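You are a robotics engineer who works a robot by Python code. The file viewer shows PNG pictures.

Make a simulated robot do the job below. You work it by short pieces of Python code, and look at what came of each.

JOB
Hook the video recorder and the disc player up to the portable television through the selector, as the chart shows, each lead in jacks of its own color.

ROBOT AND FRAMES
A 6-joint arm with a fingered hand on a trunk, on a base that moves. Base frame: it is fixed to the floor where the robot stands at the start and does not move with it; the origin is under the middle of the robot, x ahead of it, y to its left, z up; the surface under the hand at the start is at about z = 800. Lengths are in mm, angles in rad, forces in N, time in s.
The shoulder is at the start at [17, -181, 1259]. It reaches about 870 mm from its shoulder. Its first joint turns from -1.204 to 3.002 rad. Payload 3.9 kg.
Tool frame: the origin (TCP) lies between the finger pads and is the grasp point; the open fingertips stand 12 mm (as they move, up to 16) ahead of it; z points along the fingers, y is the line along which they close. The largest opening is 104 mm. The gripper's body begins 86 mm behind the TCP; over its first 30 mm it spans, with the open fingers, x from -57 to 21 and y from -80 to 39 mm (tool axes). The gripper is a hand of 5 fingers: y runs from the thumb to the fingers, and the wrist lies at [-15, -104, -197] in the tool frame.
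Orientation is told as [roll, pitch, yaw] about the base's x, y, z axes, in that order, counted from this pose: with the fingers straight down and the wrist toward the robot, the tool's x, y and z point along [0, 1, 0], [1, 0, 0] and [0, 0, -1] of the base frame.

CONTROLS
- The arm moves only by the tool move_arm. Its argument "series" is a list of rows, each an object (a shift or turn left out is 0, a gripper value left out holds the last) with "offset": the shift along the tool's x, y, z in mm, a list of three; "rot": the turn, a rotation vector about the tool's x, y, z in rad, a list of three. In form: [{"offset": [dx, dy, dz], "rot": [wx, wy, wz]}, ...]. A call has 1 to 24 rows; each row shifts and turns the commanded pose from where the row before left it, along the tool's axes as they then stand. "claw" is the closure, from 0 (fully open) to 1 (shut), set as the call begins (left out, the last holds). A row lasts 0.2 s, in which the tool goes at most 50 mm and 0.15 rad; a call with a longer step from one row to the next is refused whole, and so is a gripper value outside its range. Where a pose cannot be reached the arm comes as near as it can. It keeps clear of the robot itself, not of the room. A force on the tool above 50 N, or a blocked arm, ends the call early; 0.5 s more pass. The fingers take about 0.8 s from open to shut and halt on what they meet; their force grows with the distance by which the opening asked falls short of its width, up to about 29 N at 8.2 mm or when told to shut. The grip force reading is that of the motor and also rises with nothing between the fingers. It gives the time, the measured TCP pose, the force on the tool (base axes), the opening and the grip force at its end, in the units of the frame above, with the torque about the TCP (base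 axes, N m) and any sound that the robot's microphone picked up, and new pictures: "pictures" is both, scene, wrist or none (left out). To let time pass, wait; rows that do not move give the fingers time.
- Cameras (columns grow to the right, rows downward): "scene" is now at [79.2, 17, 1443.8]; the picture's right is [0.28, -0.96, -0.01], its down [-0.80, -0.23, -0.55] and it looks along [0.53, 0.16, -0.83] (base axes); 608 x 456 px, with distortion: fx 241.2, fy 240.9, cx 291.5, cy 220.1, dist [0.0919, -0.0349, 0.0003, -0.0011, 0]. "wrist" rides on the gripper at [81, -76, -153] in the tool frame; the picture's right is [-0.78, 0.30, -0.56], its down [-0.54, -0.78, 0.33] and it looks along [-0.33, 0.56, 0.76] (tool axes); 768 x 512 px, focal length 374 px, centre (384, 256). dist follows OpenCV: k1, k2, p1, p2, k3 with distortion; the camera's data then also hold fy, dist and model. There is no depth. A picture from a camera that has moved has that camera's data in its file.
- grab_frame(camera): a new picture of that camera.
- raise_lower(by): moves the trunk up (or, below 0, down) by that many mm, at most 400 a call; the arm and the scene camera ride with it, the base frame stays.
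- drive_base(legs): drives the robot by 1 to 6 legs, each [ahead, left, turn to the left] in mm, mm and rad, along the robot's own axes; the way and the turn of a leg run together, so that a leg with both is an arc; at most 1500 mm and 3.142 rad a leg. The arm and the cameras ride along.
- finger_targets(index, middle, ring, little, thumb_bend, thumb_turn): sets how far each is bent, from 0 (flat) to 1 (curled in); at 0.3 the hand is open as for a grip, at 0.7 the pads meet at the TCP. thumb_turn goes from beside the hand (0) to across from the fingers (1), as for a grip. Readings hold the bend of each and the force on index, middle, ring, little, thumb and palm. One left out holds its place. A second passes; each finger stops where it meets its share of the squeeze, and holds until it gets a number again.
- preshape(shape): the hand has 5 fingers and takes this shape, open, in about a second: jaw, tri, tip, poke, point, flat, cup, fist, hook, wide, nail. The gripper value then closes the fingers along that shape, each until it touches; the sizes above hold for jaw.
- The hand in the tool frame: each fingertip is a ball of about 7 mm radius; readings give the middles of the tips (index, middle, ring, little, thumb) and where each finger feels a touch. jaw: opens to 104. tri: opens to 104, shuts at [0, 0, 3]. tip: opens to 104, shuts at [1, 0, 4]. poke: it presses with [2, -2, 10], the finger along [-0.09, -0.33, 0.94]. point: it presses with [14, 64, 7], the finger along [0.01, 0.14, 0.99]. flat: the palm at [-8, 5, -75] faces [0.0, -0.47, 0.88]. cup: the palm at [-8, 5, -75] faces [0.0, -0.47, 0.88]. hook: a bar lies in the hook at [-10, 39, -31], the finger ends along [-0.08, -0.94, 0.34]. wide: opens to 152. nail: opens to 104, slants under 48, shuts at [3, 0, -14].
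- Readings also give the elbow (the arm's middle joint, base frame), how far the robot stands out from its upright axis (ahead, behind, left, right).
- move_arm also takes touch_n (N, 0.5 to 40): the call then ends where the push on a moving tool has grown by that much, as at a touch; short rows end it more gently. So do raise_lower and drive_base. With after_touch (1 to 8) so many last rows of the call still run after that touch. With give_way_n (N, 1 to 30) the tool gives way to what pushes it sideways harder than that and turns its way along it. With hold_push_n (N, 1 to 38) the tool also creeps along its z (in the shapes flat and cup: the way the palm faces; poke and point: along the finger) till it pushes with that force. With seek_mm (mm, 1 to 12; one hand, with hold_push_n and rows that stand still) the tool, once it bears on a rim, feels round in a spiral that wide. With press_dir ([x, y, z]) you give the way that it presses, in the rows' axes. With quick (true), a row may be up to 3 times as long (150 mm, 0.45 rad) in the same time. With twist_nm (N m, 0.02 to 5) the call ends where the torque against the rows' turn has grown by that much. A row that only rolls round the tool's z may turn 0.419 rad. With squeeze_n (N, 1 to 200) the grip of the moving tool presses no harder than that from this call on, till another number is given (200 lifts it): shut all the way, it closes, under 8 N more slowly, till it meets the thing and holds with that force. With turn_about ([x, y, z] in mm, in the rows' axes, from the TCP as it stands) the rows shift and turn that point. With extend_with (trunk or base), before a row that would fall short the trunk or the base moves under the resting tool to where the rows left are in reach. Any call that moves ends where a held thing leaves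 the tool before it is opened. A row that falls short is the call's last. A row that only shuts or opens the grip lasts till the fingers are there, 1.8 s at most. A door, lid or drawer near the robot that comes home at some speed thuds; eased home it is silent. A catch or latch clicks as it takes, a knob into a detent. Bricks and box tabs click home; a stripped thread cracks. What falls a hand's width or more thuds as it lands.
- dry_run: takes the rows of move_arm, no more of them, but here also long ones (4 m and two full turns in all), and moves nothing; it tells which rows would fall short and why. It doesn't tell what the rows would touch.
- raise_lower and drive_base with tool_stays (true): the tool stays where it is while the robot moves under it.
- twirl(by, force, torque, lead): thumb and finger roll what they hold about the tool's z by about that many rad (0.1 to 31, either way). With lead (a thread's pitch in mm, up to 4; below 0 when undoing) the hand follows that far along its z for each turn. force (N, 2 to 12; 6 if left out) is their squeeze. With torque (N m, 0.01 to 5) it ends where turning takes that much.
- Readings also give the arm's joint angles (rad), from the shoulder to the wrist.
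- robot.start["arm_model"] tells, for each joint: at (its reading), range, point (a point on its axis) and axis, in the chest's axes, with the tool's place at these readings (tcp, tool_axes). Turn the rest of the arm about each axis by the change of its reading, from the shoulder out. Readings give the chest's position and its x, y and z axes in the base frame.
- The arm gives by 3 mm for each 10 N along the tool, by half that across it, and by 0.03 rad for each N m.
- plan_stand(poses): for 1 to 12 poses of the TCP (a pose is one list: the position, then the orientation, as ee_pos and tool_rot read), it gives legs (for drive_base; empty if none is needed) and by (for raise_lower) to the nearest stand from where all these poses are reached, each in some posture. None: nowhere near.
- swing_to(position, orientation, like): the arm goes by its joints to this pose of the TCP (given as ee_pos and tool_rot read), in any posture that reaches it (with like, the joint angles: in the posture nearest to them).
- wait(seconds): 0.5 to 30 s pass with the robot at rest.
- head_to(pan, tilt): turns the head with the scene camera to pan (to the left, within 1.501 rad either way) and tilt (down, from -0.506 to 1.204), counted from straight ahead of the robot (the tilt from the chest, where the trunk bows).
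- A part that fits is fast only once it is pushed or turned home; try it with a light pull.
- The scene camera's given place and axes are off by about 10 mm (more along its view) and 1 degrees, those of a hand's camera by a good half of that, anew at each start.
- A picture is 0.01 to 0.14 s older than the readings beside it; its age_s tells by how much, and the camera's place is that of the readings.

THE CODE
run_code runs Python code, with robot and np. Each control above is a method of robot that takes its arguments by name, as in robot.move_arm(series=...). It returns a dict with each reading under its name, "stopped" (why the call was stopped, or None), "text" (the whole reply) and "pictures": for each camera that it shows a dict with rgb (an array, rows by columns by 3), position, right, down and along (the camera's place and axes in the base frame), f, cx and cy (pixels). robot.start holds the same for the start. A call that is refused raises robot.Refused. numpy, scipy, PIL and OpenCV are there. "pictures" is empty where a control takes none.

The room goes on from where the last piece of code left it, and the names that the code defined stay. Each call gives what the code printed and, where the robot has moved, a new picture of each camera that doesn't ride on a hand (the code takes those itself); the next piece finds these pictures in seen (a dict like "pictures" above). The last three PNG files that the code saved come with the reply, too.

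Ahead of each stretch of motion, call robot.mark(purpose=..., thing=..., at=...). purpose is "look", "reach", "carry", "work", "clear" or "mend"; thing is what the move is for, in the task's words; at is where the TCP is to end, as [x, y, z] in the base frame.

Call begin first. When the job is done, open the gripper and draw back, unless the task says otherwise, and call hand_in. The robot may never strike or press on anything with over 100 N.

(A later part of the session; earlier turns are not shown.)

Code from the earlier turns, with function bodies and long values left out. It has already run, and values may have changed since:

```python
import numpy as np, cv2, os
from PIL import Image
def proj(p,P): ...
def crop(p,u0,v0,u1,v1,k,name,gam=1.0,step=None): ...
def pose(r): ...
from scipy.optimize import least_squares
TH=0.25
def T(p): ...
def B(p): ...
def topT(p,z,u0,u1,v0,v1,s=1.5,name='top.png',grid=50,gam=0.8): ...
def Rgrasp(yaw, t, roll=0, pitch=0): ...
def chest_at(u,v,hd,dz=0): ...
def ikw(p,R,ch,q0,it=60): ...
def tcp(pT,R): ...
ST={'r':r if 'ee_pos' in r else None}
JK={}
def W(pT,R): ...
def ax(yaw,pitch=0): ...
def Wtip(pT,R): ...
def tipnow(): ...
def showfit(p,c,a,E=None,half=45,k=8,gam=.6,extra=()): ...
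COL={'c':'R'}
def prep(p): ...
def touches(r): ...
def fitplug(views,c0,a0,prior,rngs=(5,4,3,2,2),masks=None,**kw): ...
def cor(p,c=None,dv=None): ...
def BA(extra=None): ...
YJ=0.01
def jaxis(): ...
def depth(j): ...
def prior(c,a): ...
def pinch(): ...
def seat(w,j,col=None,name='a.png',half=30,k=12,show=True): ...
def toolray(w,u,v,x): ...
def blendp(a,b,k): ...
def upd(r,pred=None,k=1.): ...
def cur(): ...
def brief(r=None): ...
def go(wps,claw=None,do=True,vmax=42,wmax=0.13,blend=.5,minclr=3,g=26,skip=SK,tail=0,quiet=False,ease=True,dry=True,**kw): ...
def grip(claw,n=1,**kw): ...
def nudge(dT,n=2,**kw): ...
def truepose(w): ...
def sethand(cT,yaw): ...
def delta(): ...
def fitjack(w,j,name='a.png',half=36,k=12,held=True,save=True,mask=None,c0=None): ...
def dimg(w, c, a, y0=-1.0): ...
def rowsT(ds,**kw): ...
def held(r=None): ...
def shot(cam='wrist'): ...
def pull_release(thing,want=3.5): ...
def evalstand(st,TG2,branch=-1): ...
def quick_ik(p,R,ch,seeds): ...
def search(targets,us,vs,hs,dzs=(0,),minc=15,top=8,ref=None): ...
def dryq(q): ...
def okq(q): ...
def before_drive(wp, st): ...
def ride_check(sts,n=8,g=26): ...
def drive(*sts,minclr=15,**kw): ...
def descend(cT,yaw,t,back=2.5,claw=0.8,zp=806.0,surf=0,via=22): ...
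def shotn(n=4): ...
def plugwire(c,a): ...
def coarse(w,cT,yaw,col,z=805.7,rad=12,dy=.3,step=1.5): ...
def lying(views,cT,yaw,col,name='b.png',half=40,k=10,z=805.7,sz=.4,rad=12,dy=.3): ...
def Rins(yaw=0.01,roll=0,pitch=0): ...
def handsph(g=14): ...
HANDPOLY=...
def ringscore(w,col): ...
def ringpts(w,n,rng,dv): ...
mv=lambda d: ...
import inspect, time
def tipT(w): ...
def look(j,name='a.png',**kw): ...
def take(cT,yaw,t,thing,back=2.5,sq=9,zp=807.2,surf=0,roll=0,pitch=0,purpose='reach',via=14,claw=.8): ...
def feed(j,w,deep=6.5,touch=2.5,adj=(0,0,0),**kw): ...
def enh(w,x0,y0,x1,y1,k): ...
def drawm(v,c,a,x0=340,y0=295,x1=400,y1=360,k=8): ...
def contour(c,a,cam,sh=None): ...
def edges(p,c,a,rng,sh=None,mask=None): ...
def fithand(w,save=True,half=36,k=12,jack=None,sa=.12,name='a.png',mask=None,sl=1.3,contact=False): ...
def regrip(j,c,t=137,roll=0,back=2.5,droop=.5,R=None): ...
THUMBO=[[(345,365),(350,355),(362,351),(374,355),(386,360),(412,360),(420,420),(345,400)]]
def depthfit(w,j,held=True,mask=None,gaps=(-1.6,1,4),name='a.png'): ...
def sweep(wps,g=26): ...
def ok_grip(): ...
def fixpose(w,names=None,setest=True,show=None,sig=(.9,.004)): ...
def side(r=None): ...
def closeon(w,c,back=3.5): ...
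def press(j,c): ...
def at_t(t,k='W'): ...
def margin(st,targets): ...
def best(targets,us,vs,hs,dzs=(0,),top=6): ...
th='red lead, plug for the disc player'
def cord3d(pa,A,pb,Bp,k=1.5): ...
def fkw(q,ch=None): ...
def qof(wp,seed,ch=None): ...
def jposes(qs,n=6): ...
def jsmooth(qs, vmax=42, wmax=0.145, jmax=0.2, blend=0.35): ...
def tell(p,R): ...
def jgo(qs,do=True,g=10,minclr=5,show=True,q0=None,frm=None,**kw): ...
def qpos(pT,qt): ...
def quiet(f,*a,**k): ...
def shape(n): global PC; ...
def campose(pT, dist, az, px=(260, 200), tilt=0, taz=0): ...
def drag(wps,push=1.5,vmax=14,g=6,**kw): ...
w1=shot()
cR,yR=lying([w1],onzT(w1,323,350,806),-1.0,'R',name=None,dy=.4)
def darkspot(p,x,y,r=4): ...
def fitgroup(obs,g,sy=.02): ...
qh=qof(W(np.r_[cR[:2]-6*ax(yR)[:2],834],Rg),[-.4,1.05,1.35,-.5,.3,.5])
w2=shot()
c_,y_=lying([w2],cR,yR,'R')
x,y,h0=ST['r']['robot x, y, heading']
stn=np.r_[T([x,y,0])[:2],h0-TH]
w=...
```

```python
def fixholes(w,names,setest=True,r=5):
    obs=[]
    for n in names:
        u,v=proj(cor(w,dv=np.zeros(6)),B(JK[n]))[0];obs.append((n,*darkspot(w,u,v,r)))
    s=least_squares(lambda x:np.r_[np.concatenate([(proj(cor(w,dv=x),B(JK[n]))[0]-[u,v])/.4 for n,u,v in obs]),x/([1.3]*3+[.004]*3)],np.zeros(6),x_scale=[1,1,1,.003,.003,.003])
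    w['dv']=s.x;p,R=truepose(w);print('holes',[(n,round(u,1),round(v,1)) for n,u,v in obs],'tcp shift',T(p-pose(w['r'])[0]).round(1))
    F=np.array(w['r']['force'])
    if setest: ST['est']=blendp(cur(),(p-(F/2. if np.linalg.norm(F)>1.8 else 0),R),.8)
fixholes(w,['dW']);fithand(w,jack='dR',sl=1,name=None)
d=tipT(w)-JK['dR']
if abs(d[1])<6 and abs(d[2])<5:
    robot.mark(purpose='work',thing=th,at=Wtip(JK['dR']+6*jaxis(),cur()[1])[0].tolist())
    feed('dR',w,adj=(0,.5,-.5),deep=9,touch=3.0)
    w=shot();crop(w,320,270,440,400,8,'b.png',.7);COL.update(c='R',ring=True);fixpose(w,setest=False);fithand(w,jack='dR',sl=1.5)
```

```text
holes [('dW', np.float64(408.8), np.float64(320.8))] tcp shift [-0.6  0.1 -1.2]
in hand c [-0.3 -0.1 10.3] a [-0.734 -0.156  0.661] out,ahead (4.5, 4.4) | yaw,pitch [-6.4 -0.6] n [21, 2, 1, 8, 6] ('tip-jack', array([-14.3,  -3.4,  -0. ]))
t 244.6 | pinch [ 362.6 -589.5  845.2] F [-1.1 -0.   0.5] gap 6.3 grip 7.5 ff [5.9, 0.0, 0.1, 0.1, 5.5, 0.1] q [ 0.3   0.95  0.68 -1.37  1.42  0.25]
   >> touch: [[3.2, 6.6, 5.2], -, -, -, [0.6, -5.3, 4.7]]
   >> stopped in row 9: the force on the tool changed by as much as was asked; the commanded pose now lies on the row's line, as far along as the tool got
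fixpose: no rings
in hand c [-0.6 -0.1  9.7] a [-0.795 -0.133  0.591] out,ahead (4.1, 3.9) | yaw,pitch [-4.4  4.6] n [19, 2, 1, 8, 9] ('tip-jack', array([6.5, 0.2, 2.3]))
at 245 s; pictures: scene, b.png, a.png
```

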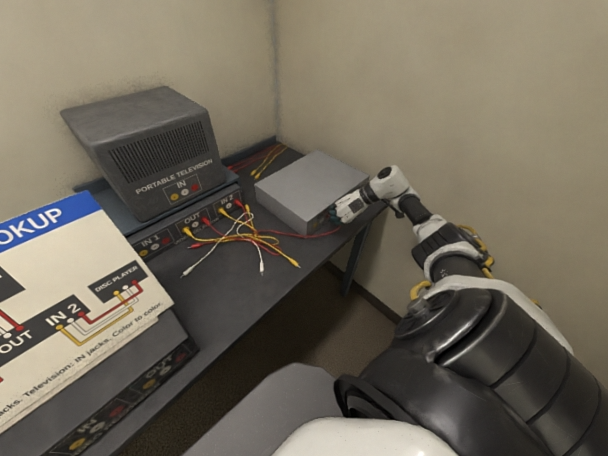

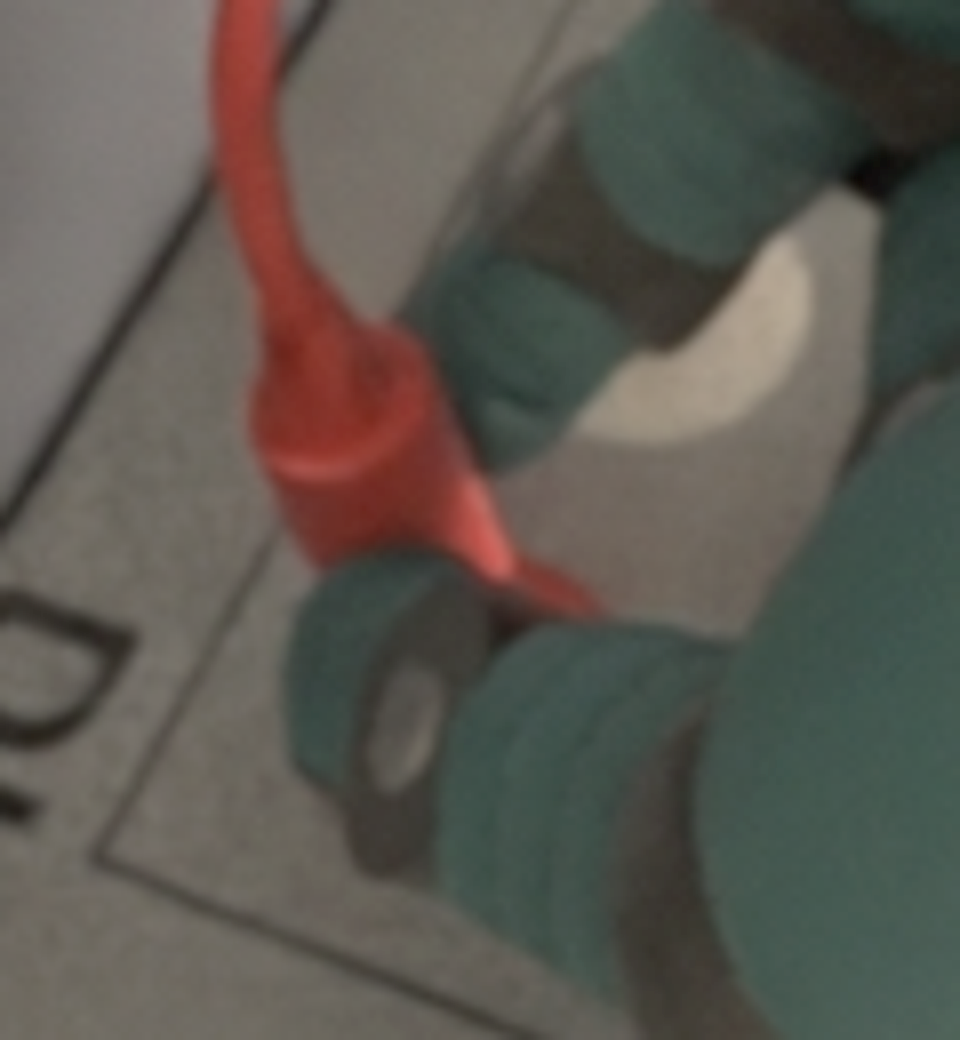

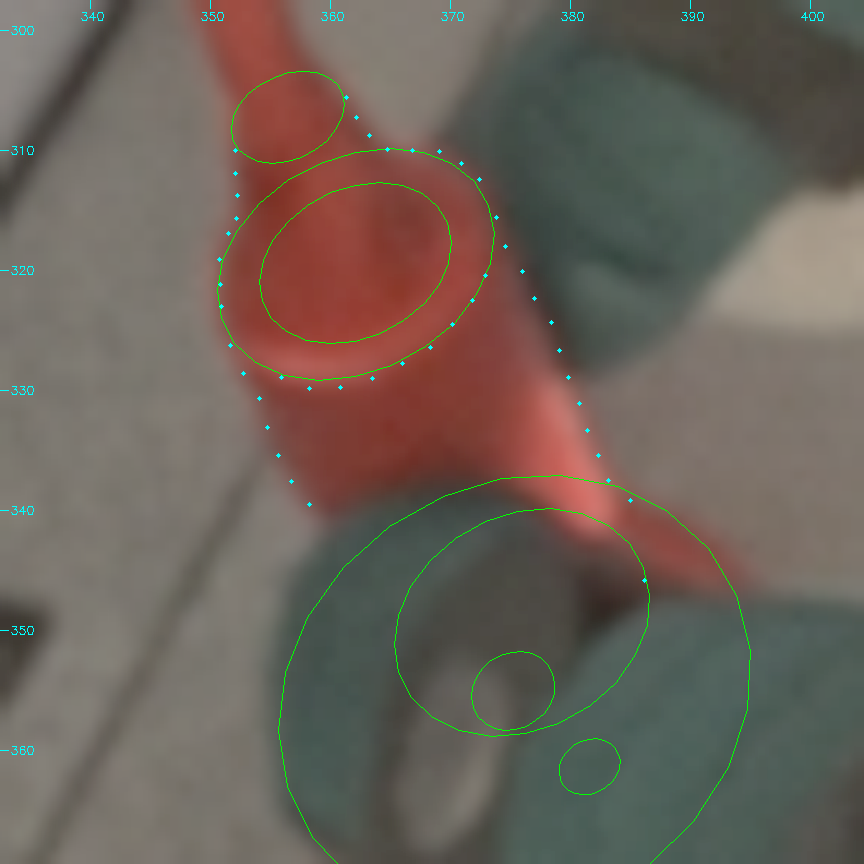

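```python
src=inspect.getsource(ringpts).replace("(G[i,j]>1.3)","(G[i,j]>(.55 if n=='dW' else .9 if n[0] in 'dr' else 1.3))").replace("(sat<.22)","(sat<(.27 if n[0]=='d' else .22))").replace("+10)<.25)","+10)<.3)")
exec(src)
rowsT([[2,-.8,-.2],[2,-.8,-.2]])
w=shot();fixpose(w);c,a=depthfit(w,'dR',held=held(),gaps=(2,5,8),name='b.png')
if (B(JK['dR'])-c)@a-14<8.5:
    w,c,a=regrip('dR',c,137,-11,back=3.5)
```

```text
t 245.7 | pinch [ 365.5 -591.8  846.3] F [-1.5  0.6  0. ] gap 7.6 grip 9.0 ff [6.8, 0.0, 0.1, 0.0, 5.4, 0.1] q [ 0.32  0.94  0.65 -1.4   1.44  0.24]
   >> touch: [[1.6, 6.2, 4.3], -, -, -, [2.4, -4.9, 4.9]]
fixpose: no rings
dR gap 2.7 yaw,pitch [-0.4 -1.3] centre [ 368.8 -591.6  842.1] pinch [ 365.5 -591.8  846.3] out,ahead (4.0, 3.4) y 0.7 n 40 rear px [361.7 319.4]
t 247.9 | pinch [ 364.7 -590.8  844. ] F [ 0.2  0.5 -0.6] gap 18.0 grip 0.1 ff [0.0, 0.0, 0.0, 0.1, 0.0, 0.0] q [ 0.19  0.96  0.78 -1.29  1.31  0.25]
fixpose: no rings
dR gap 2.9 yaw,pitch [-3.1  3.6] centre [ 368.7 -590.6  840.5] pinch [ 364.7 -590.8  844. ] out,ahead (3.6, 3.7) y 0.8 n 45 rear px [366.2 320.9]
at 248 s; pictures: scene, b.png, a.png
```

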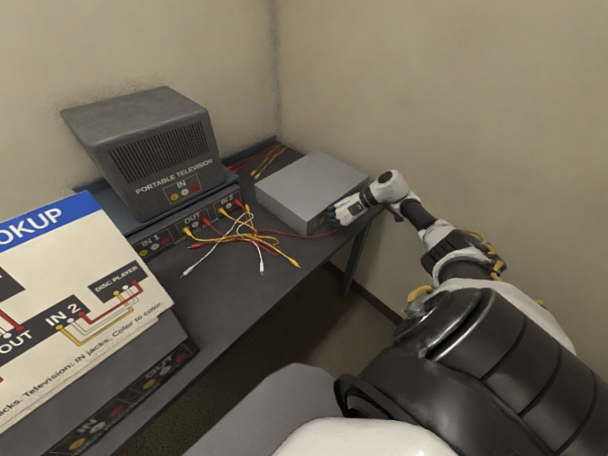

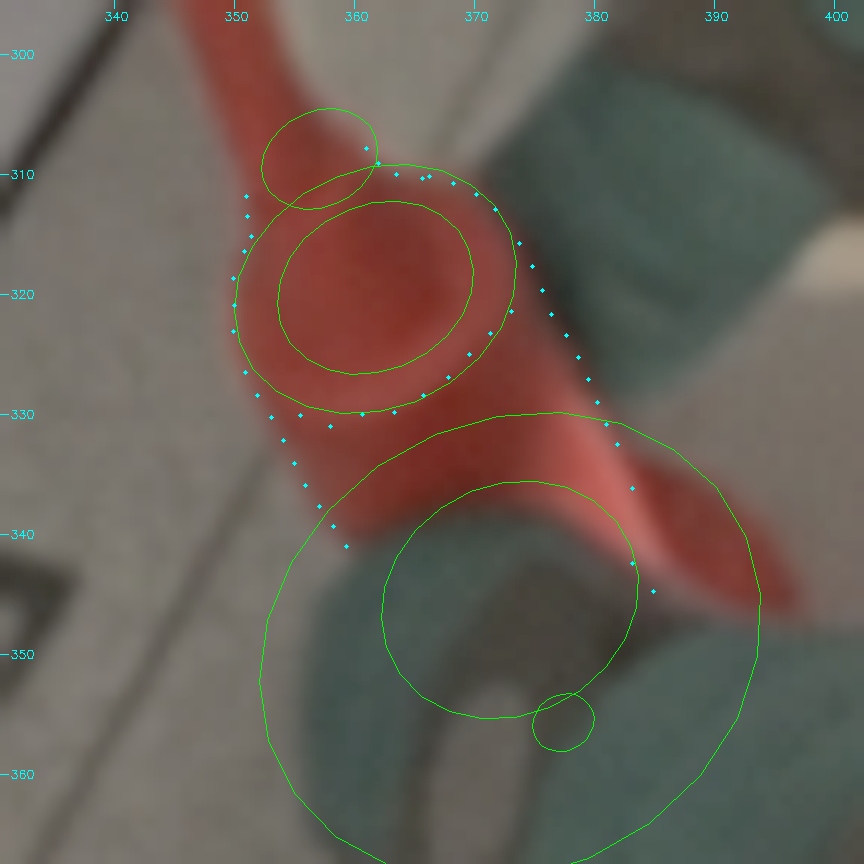

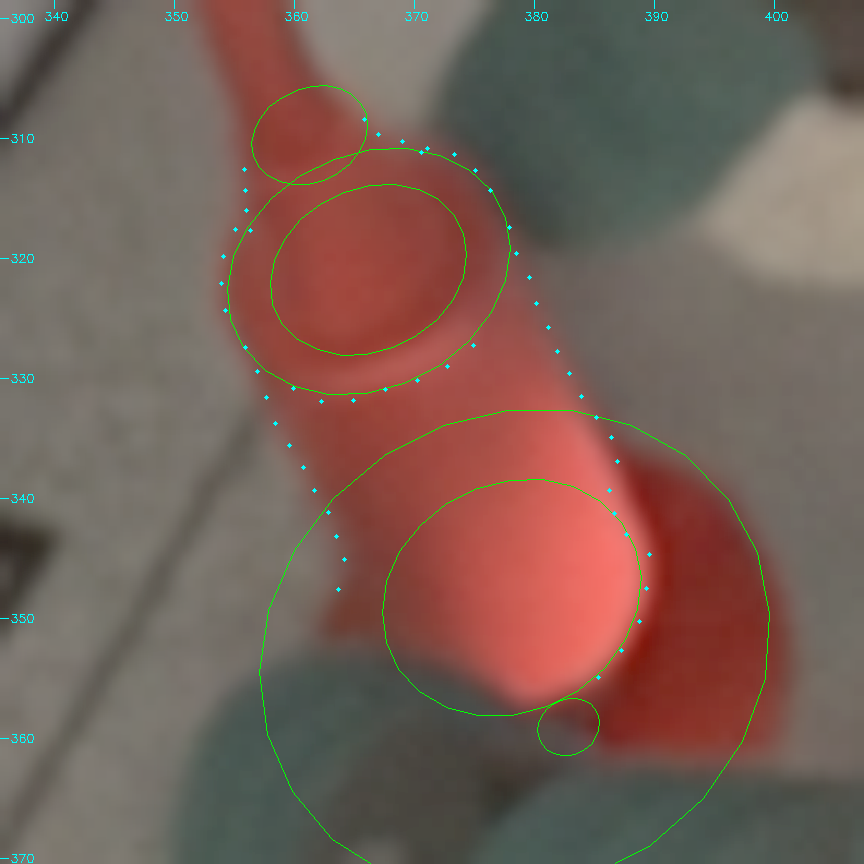

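```python
GAPC=np.array([(388,331),(399,318),(411,304),(424,298),(424,325),(412,346),(397,346),(389,341)],np.float32)
GAPO=np.array([(391,324),(397,312),(408,302),(424,298),(424,325),(412,358),(392,359),(392,340)],np.float32)
src2=src.replace("ok&=np.array([cv2.pointPolygonTest(poly,(float(x),float(y)),True)<-2 for x,y in E])","gp_=GAPO if w['r']['finger_gap']>15 else GAPC;ok&=np.array([cv2.pointPolygonTest(poly,(float(x),float(y)),True)<-2 or (w['r']['shape']=='tip' and cv2.pointPolygonTest(gp_,(float(x),float(y)),False)>0) for x,y in E])")
assert src2!=src;exec(src2)
fixpose(w,show='b.png',sig=(1.3,.004));c,a=depthfit(w,'dR',held=False,mask=THUMBO,gaps=(2,5));print(HANDPOLY)
Image.open('b.png').crop((600,500,1000,800)).resize((1200,900)).save('b.png')
```

```text
fixpose {'dW': 7, 'dR': 6} med 0.2 tcp shift [-0.8  0.2 -1.6] vs est [-1.2  0.8  0.4]
dR gap 6.3 yaw,pitch [-1.9  3.3] centre [ 365.3 -591.2  840.1] pinch [ 364.  -590.6  842.4] out,ahead (2.5, 1.2) y -0.2 n 45 rear px [366.  320.8]
{'tip': [(372, 305), (388, 275), (415, 243), (470, 198), (515, 190), (600, 245), (768, 365), (768, 512), (565, 512), (520, 405), (440, 437), (400, 425), (355, 405), (346, 365), (360, 340), (372, 330)], 'nail': [(385, 305), (400, 262), (430, 215), (470, 198), (515, 190), (600, 245), (768, 365), (768, 512), (565, 512), (520, 415), (440, 470), (400, 450), (352, 415), (356, 385), (367, 372), (367, 348), (380, 333)]}
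at 248 s; pictures: a.png, b.png
```

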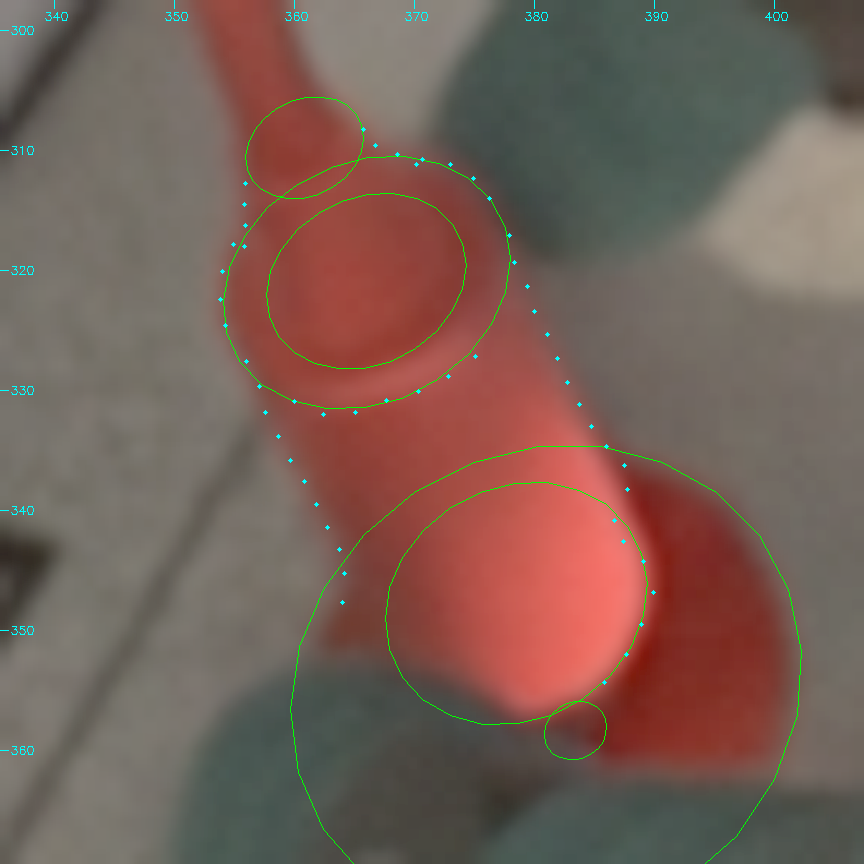

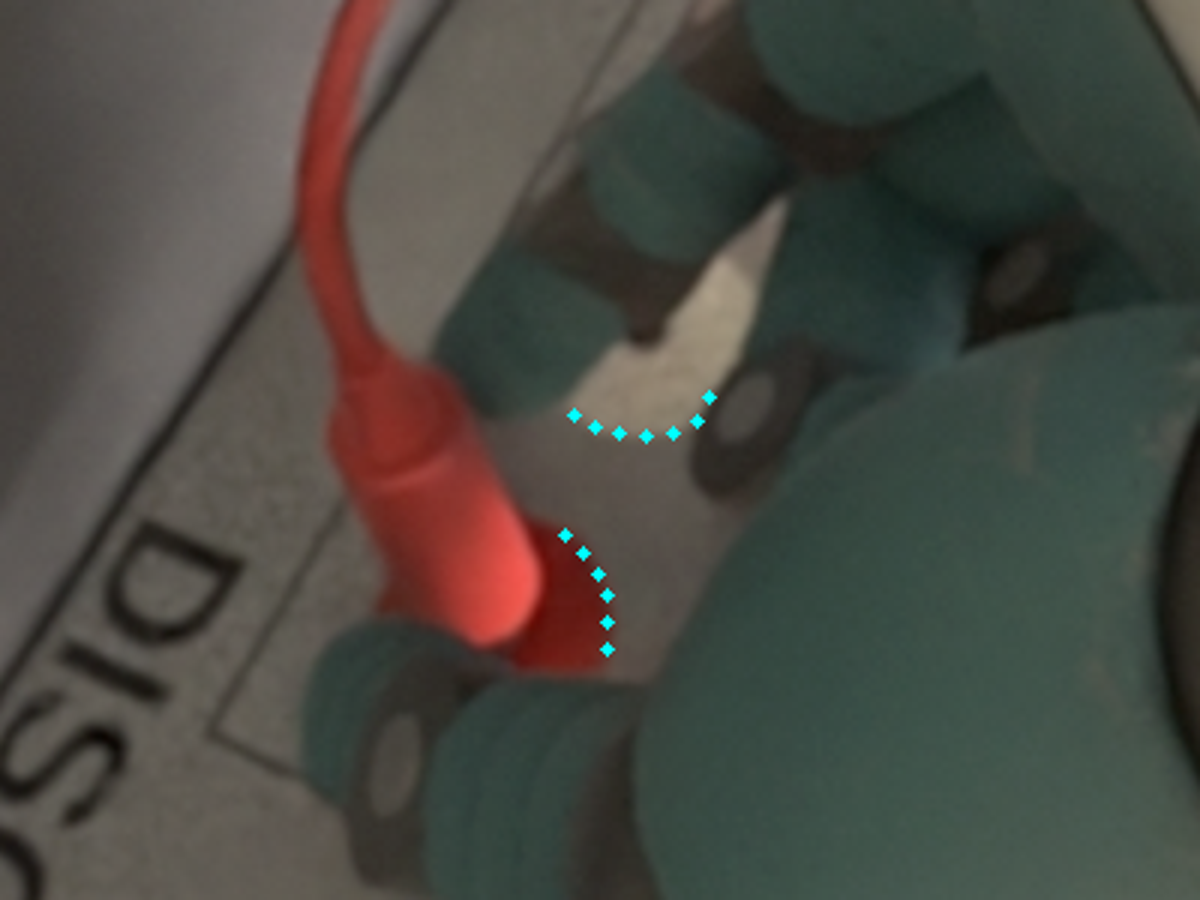

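```python
closeon(w,c)
robot.mark(purpose='work',thing=th+', press home',at=(cur()[0]+B(7*jaxis())).tolist())
sn=press('dR',c)
w=shot();fixpose(w);c,a=depthfit(w,'dR');print(dimg(w,c,a))
if sn and held():
    pull_release(th);w=shot();fixpose(w);c,a=depthfit(w,'dR',held=False,mask=THUMBO)
    s=shot('scene');topT(s,810,280,720,-650,-50,2.2,'b.png')
```

```text
t 248.6 | pinch [ 362.7 -590.2  842.1] F [ 0.8 -0.4 -0.7] gap 18.0 grip 0.0 ff [0.0, 0.0, 0.1, 0.0, 0.1, 0.1] q [ 0.18  0.96  0.78 -1.28  1.3   0.24]
t 250.2 | pinch [ 363.2 -590.   842.1] F [-0.1  0.2 -0.1] gap 4.9 grip 9.3 ff [8.6, 0.0, 0.0, 0.0, 8.2, 0.0] q [ 0.18  0.96  0.78 -1.28  1.3   0.24]
   >> touch: [[0.8, 6.1, 4.2], -, -, -, [0.4, -5.5, 4.1]]
t 251.4 | pinch [ 368.5 -590.3  842.6] F [-8.9 -0.1  0.1] gap 7.2 grip 12.3 ff [14.0, 0.1, 0.0, 0.0, 13.6, 0.0] q [ 0.24  0.95  0.74 -1.33  1.33  0.24]
   >> touch: [[1.9, 6.7, 4.3], -, -, -, [0.4, -4.7, 2.8]]
t 252.2 | pinch [ 371.6 -591.4  841.7] F [-9.6  0.6  0.4] gap 7.3 grip 12.9 ff [13.4, 0.1, 0.0, 0.1, 13.0, 0.1] q [ 0.26  0.94  0.73 -1.35  1.33  0.24]
   >> touch: [[2.7, 7.3, 4.2], -, -, -, [2.2, -4.6, 3.3]]
   >> heard: snap
SNAP 9.5
fixpose {'dW': 6, 'dR': 5} med 0.45 tcp shift [-0.6  0.3 -0.9] vs est [-5.6 -0.4 -0.7]
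dR gap -0.7 yaw,pitch [-0.6  4.7] centre [ 372.3 -591.3  840.3] pinch [ 371.  -591.1  840.8] out,ahead (0.6, 1.2) y -0.1 n 39 rear px [367.7 320.8]
(-0.3, -0.8)
t 253.1 | pinch [ 368.9 -591.7  842.2] F [ 3.1 -0.8  1.4] gap 7.6 grip 12.6 ff [11.4, 0.0, 0.0, 0.0, 11.9, 0.0] q [ 0.22  0.95  0.75 -1.31  1.32  0.24]
   >> touch: [[2.4, 6.7, 4.0], -, -, -, [0.3, -6.5, 3.3]]
PULL 3.1
t 254.5 | pinch [ 367.1 -592.   841.7] F [ 0.1 -0.3 -0.1] gap 22.6 grip 0.0 ff [0.0, 0.0, 0.0, 0.1, 0.1, 0.0] q [ 0.22  0.95  0.75 -1.31  1.32  0.24]
fixpose {'dW': 8, 'dR': 4} med 0.44 tcp shift [-0.7  0.6 -0.8] vs est [-2.   0.4 -1.2]
dR gap -0.5 yaw,pitch [-0.5  2.7] centre [ 372.1 -591.9  840.5] pinch [ 366.5 -591.3  840.9] out,ahead (0.7, 5.6) y -0.5 n 38 rear px [373.3 326.9]
at 254 s; pictures: scene, a.png, b.png
```

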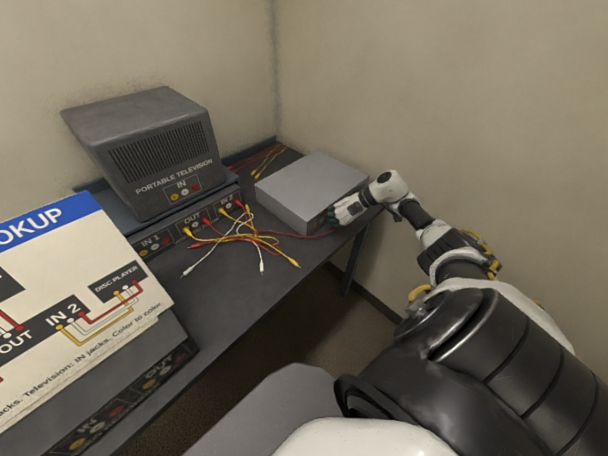

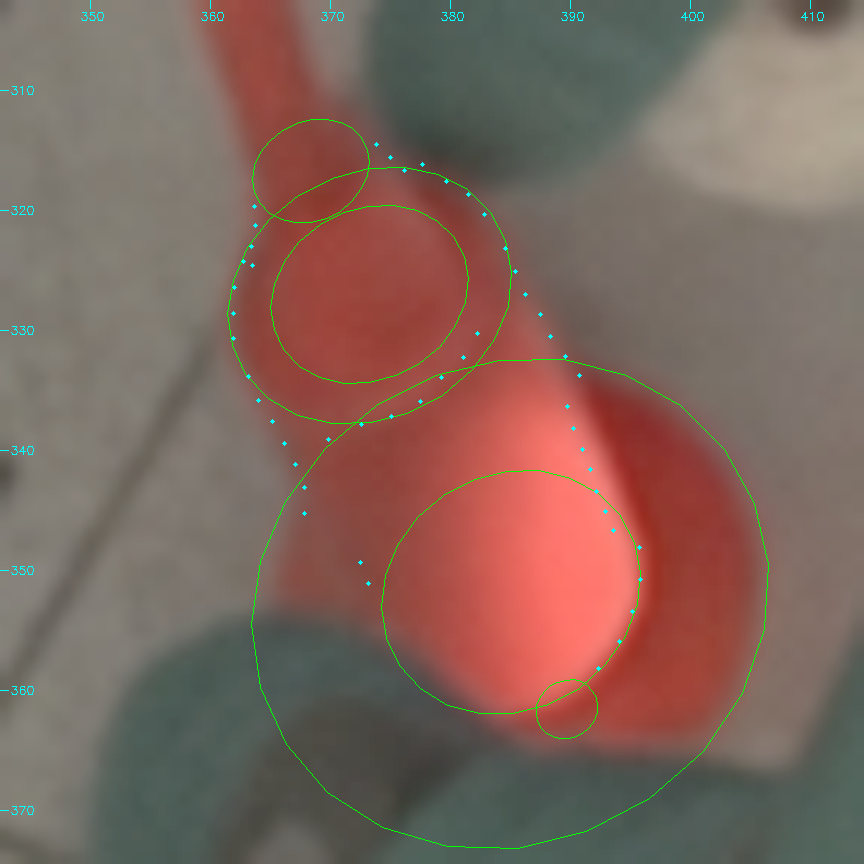

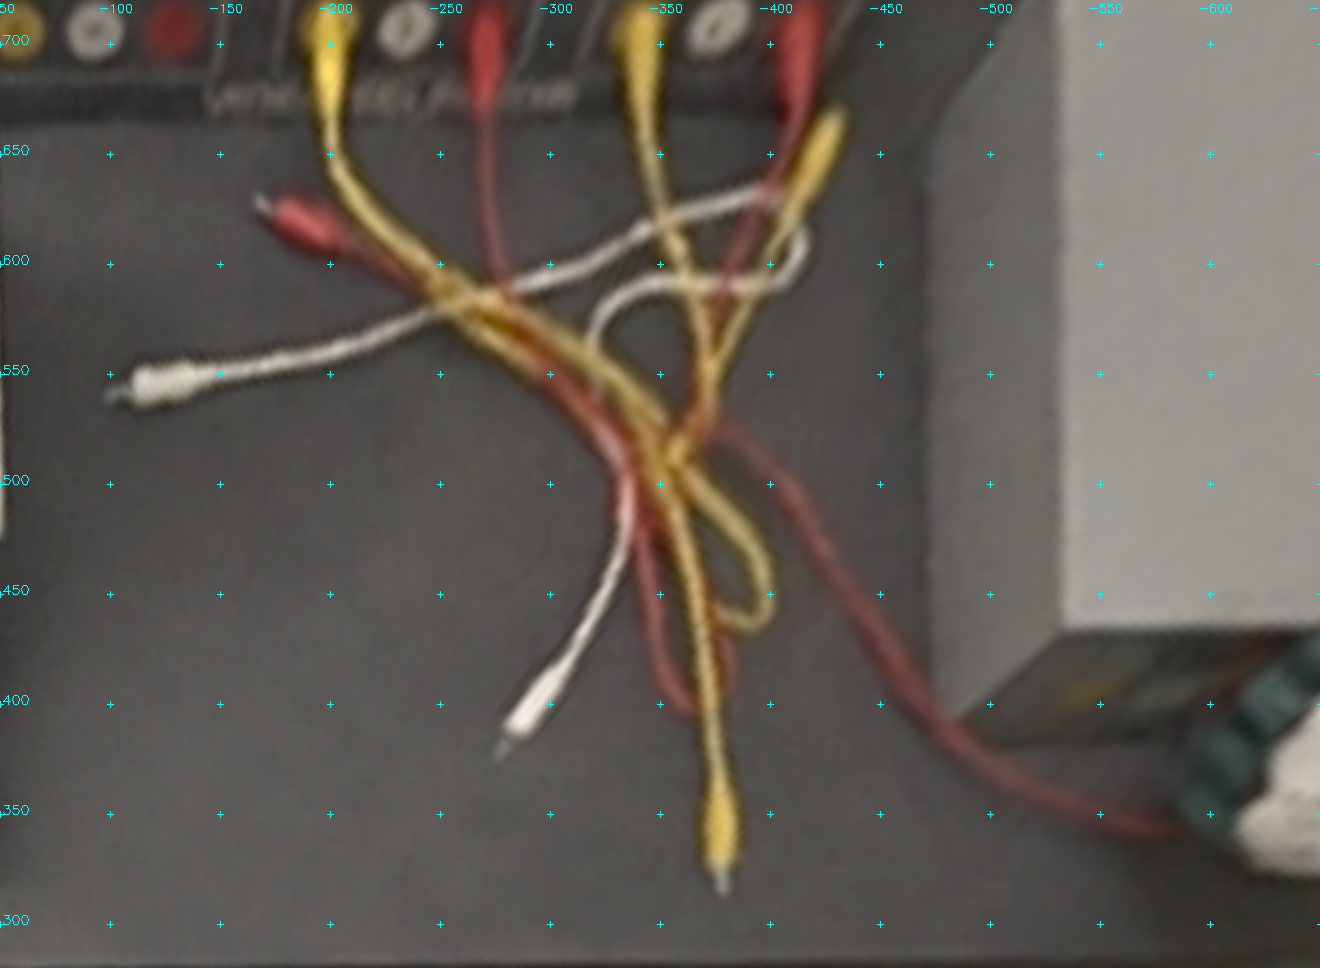

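```python
th='yellow lead, plug for the disc player'
cY,yY=np.array([345,-377,806.]),-3.09
qc=np.array(ST['r']['joint angles'])
qa=qof(W([352,-590,874],Rgrasp(-.05,138,-10)),qc)
qb=qof(W([325,-440,866],Rgrasp(-2.1,141)),[-.1,.25,1.8,-.5,-1.3,.2]);qh=qof(W([351,-377,836],Rgrasp(yY,141)),[.5,-.05,1,-.8,-1.9,1.1]);print(qh.round(2))
for wr in([-.7,0,.6],[-.6,0,.4],[-.8,0,.7]):
    qm=qpos([330,-555,885],[-.4,1.1,1.5]+wr);_,tx=quiet(jgo,[qa,qm,qb,qh],do=False,g=24);L=tx.strip().split('\n');print(wr,tell(*fkw(qm)),qm.round(2),L[0][:90],L[-1][:60])
```

```text
[ 0.54 -0.02  0.    1.05 -0.84 -2.01  1.02]
[-0.7, 0, 0.6] [ 343.   -556.    872.     -0.54  -22.     11.  ] [-0.74  1.46  0.    1.63 -0.7   0.    0.6 ] rows 28 [(12.0, 'idx', 'disc', 8), (64.0, 'cam', 'table', 15), (124.0, 'hub', 'chart', 27) every row is in reach
[-0.6, 0, 0.4] [ 343.   -556.    872.     -0.49  -24.     12.  ] [-0.74  1.44  0.    1.64 -0.6   0.    0.4 ] rows 28 [(14.0, 'curl', 'disc', 7), (64.0, 'cam', 'table', 15), (124.0, 'hub', 'chart', 27 every row is in reach
[-0.8, 0, 0.7] [ 343.   -556.    873.     -0.54  -23.     11.  ] [-0.74  1.47  0.    1.62 -0.8   0.    0.7 ] rows 28 [(11.0, 'idx', 'disc', 8), (64.0, 'cam', 'table', 15), (124.0, 'hub', 'chart', 27) every row is in reach
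at 254 s; pictures: scene
```

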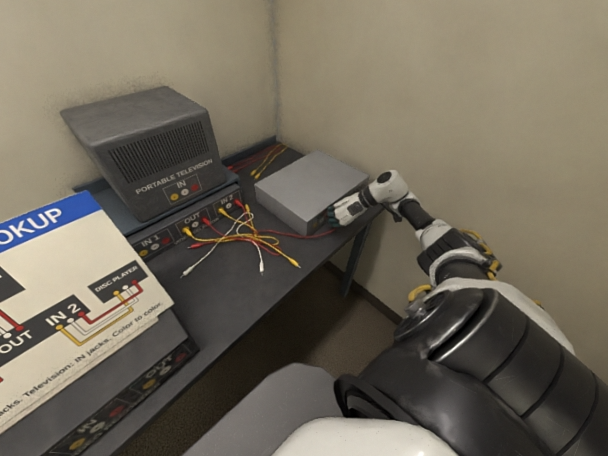

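```python
qh=qof(W([350,-376,832],Rgrasp(-2.93,143)),[.5,-.05,1,-.8,-1.9,1.1]);print(qh.round(2))
qa=qof(W([345,-590,872],Rgrasp(-.1,138,-10)),qc);qm=qpos([330,-575,864],[-.4,1.1,1.5,-.6,0,.5]);qb=qof(W([315,-450,860],Rgrasp(-2.0,141)),qb)
_,tx=quiet(jgo,[qa,qm,qb,qh],do=False,g=24);print(tx)
assert 'every row' in tx
robot.mark(purpose='reach',thing=th,at=tcp([345,-377,808],Rgrasp(-2.95,141)).tolist())
jgo([qa,qm,qb,qh],g=24,show=False,claw=.8,jmax=.25)
w1=shot();cY,yY=lying([w1],cY,yY,'Y');crop(w1,0,0,768,512,1.5,'a.png',.75);
```

```text
[ 0.45 -0.05  0.    1.19 -0.9  -1.9   0.9 ]
rows 26 [(20.0, 'curl', 'disc', 8), (66.0, 'palm', 'table', 22), (107.0, 'hub', 'chart', 25), (151.0, 'wrist', 'wallR', 0)]
   [ 348.  -598.   868.    -0.1  -11.     3. ] [-0.02  1.08  0.96 -1.1   1.14  0.37]
   [ 350.   -606.    882.     -0.27  -17.      7.  ] [-0.3   1.22  1.21 -0.91  0.74  0.43]
   [ 349.   -597.    880.     -0.43  -21.     10.  ] [-0.55  1.35  1.42 -0.74  0.34  0.47]
   [ 345.   -591.    877.     -0.69  -19.     17.  ] [-0.64  1.3   1.58 -0.64 -0.04  0.46]
   [ 338.   -599.    884.     -0.96  -12.     23.  ] [-0.58  1.14  1.67 -0.61 -0.32  0.41]
   [ 330.   -602.    888.     -1.22   -5.     26.  ] [-0.47  0.94  1.72 -0.61 -0.55  0.35]
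   [ 319.   -587.    884.     -1.48    2.     23.  ] [-0.34  0.71  1.77 -0.62 -0.79  0.28]
   [ 312.   -550.    872.     -1.73    5.     15.  ] [-0.21  0.48  1.81 -0.62 -1.03  0.22]
   [ 311.   -501.    855.     -1.98    3.      5.  ] [-0.07  0.28  1.81 -0.65 -1.27  0.21]
   [ 318.   -451.    838.     -2.22   -1.     -3.  ] [ 0.07  0.12  1.73 -0.69 -1.48  0.3 ]
   [ 328.  -424.   824.    -2.5   -3.    -5. ] [ 0.22  0.05  1.54 -0.76 -1.65  0.51]
   [ 341.   -395.    824.     -2.78   -2.     -4.  ] [ 0.37 -0.01  1.32 -0.85 -1.81  0.76]
   [ 350.   -376.    832.     -2.93    0.     -3.  ] [ 0.45 -0.05  1.19 -0.9  -1.9   0.9 ]
would fall short: row 7 (row 7: the arm can't take that pose from this posture; short by 7.0 mm and 0.209 rad; another posture of the arm reaches the last pose; with extend_with the robot looks for a place from which the rows are in reach)

Traceback (most recent call last):
  File "code165", line 4, in <module>
    assert 'every row' in tx
           ^^^^^^^^^^^^^^^^^
AssertionError
at 254 s; pictures: scene
```

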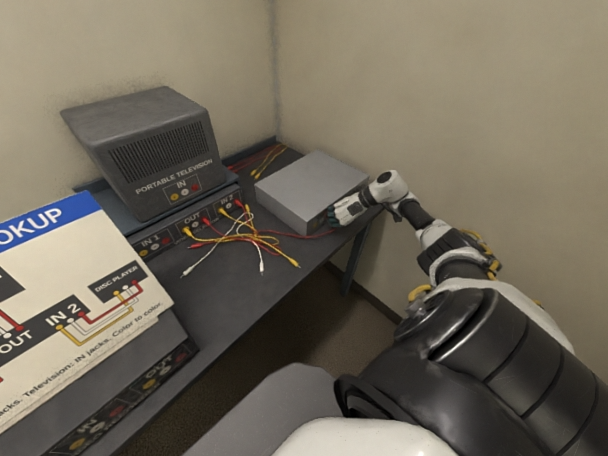

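```python
def cross(pre,post,pts,wrs,seed=(-.4,1.05,1.5),g=24,minc=10,**kw):
    for pT in pts:
        for wr in wrs:
            qm=qpos(pT,list(seed)+[wr[0],0,wr[1]]);_,tx=quiet(jgo,pre+[qm]+post,do=False,g=g,**kw);L=tx.strip().split('\n');c=float(L[0].split('[(')[1].split(',')[0])
            if 'every row' in L[-1] and c>=minc: print(pT,wr);print(tx);return qm
    raise RuntimeError('no crossing')
qb=qof(W([322,-450,872],Rgrasp(-2.0,141)),qb);qb2=qof(W([345,-395,856],Rgrasp(-2.7,143)),qh)
qm=cross([qa],[qb,qb2,qh],[[328,-600,858],[320,-610,852],[335,-610,865]],[(-.7,.6),(-.5,.5),(-.8,.8),(-.6,.7)],jmax=.25)
robot.mark(purpose='reach',thing=th,at=tcp([345,-377,808],Rgrasp(-2.95,141)).tolist())
```

```text
[328, -600, 858] (-0.7, 0.6)
rows 24 [(14.0, 'curl', 'disc', 7), (64.0, 'cam', 'table', 12), (107.0, 'hub', 'chart', 23), (152.0, 'wrist', 'wallR', 0)]
   [ 349.   -598.    869.     -0.14  -12.      3.  ] [-0.06  1.1   1.   -1.07  1.07  0.4 ]
   [ 352.   -606.    869.     -0.41  -16.      9.  ] [-0.34  1.19  1.26 -0.89  0.58  0.5 ]
   [ 346.   -604.    866.     -0.69  -15.     15.  ] [-0.53  1.21  1.46 -0.75  0.12  0.55]
   [ 344.   -605.    874.     -0.96   -9.     21.  ] [-0.51  1.09  1.58 -0.7  -0.2   0.51]
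   [ 341.   -604.    883.     -1.21   -1.     25.  ] [-0.42  0.91  1.66 -0.68 -0.47  0.43]
   [ 334.   -588.    885.     -1.47    5.     22.  ] [-0.3   0.69  1.72 -0.66 -0.74  0.33]
   [ 326.   -549.    879.     -1.74    7.     14.  ] [-0.17  0.47  1.79 -0.65 -1.02  0.24]
   [ 322.   -496.    868.     -1.97    4.      5.  ] [-0.04  0.26  1.83 -0.65 -1.29  0.18]
   [ 325.   -444.    858.     -2.21   -1.     -3.  ] [ 0.11  0.1   1.76 -0.71 -1.52  0.25]
   [ 334.  -419.   851.    -2.5   -2.    -4. ] [ 0.25  0.02  1.57 -0.83 -1.68  0.46]
   [ 347.   -388.    846.     -2.78    0.     -4.  ] [ 0.39 -0.04  1.33 -0.92 -1.83  0.73]
   [ 350.   -376.    832.     -2.93    0.     -3.  ] [ 0.45 -0.05  1.19 -0.9  -1.9   0.9 ]
every row is in reach
at 254 s; pictures: scene
```

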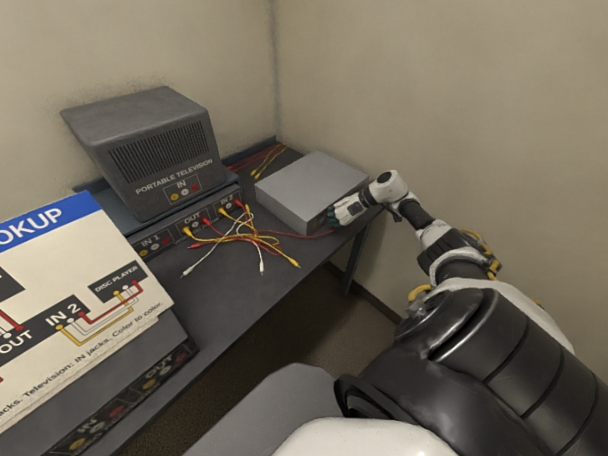

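```python
jgo([qa,qm,qb,qb2,qh],g=24,show=False,claw=.8,jmax=.25)
w1=shot();cY,yY=lying([w1],cY,yY,'Y');crop(w1,0,0,768,512,1.5,'a.png',.75);
```

```text
rows 24 [(14.0, 'curl', 'disc', 7), (64.0, 'cam', 'table', 12), (107.0, 'hub', 'chart', 23), (152.0, 'wrist', 'wallR', 0)]
t 260.0 | pinch [ 350.6 -376.5  833.4] F [-0.6  0.4  0. ] gap 22.6 grip 0.0 ff [0.1, 0.0, 0.0, 0.0, 0.1, 0.1] q [ 0.45 -0.05  1.2  -0.91 -1.91  0.9 ]
lying [ 340.6 -377.6  806. ] yaw 3.129 pitch 0.029 n [56]
at 260 s; pictures: scene, b.png, a.png
```

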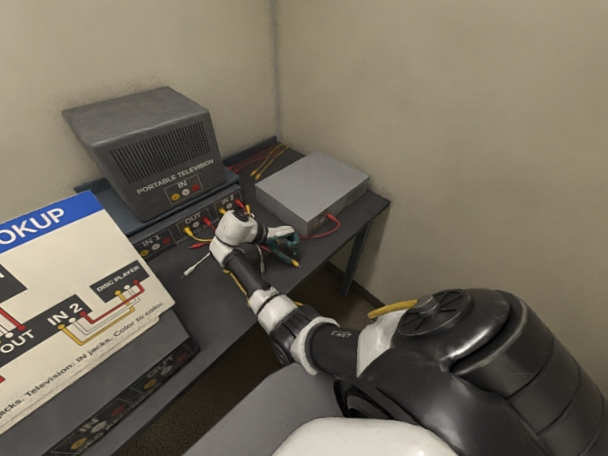

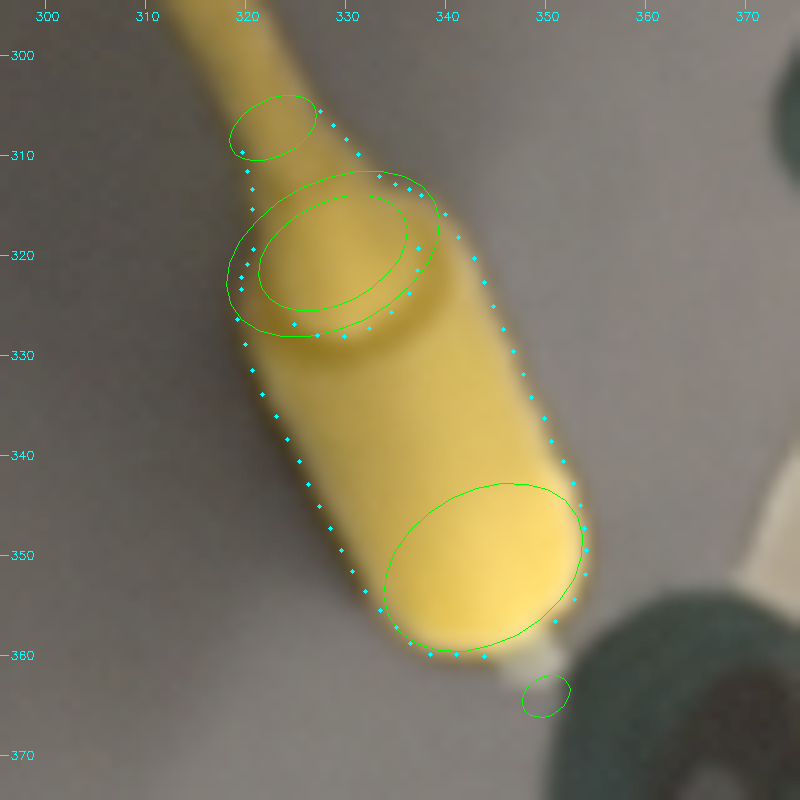

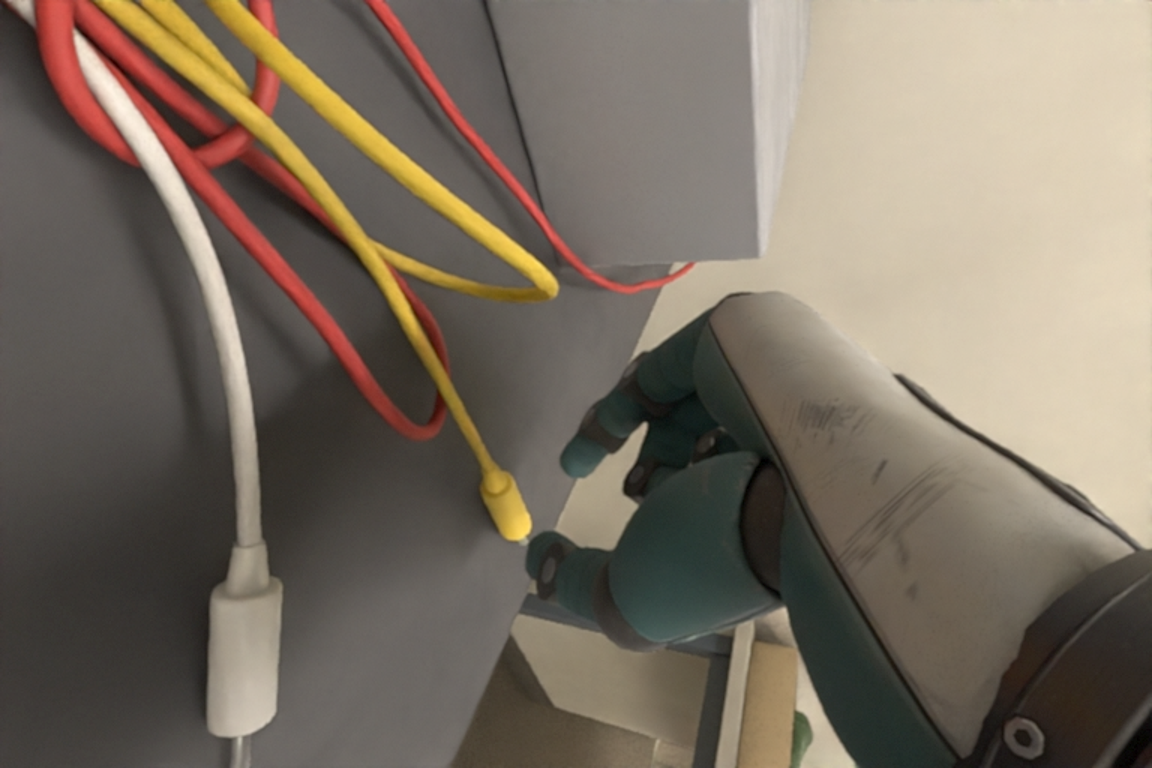

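```python
_e=inspect.getsource(edges).replace("5*GL*(contour.near<0 and contour.view<.8)","5*GL*(contour.near<0 and contour.view<.8 and COL.get('ring',False) and not COL.get('norear'))");exec(_e)
cY,yY=lying([w1],cY,-3.08,'Y')
ST['est']=pose(ST['r'])
take(cY,-2.97,141,th,back=3.5,sq=14)
robot.mark(purpose='carry',thing=th+', drawn out of the tangle',at=tcp([306,-560,808],Rgrasp(-2.3,141)).tolist())
f=drag([W([312,-425,pinch()[2]],Rgrasp(-2.78,141))],g=10)
if f<7 and held(): f=drag([W([306,-480,pinch()[2]],Rgrasp(-2.56,141))],g=10)
w=shot();crop(w,0,0,768,512,1.5,'a.png',.75);s=shot('scene');topT(s,810,280,720,-650,-50,2.2,'b.png');
```

```text
lying [ 340.  -377.   806.6] yaw -3.046 pitch -0.082 n [48]
t 260.8 | pinch [ 344.3 -375.2  807.7] F [ 1.  -0.1  5.2] gap 22.8 grip 1.0 ff [3.7, 0.0, 0.1, 0.0, 1.5, 0.0] q [ 0.46 -0.05  1.08 -0.88 -1.9   0.98]
   >> touch: [[2.9, 18.8, 11.1], -, -, -, [2.8, -22.3, 12.9]]
t 261.8 | pinch [ 344.5 -375.4  807.5] F [ 0.9 -1.8  2.5] gap 17.3 grip 14.1 ff [9.8, 0.0, 0.1, 0.1, 7.6, 0.0] q [ 0.46 -0.05  1.08 -0.88 -1.9   0.97]
   >> touch: [[2.9, 7.2, 4.2], -, -, -, [1.6, -5.2, 2.4]]
hand [-0.5 -0.6  8.9] [-0.78  0.    0.63] (3.5, 3.5)
t 264.1 | pinch [ 312.4 -422.5  808.8] F [0.6 0.2 0.6] gap 13.1 grip 6.2 ff [3.5, 0.0, 0.0, 0.1, 3.9, 0.0] q [ 0.29  0.04  1.34 -0.86 -1.78  0.76]
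   >> touch: [[0.8, 6.8, 3.7], -, -, -, [2.6, -5.0, 4.5]]
   pull [1.1 0.5 0.8] 1.2
t 266.4 | pinch [ 305.  -480.5  809. ] F [1.9 1.  1.8] gap 12.7 grip 7.4 ff [9.0, 0.0, 0.0, 0.0, 8.4, 0.0] q [ 0.19  0.16  1.45 -0.75 -1.61  0.61]
   >> touch: [[0.8, 7.7, 4.4], -, -, -, [1.1, -3.9, 3.2]]
   pull [1.3 0.8 1.8] 1.5
at 267 s; pictures: scene, a.png, b.png
```

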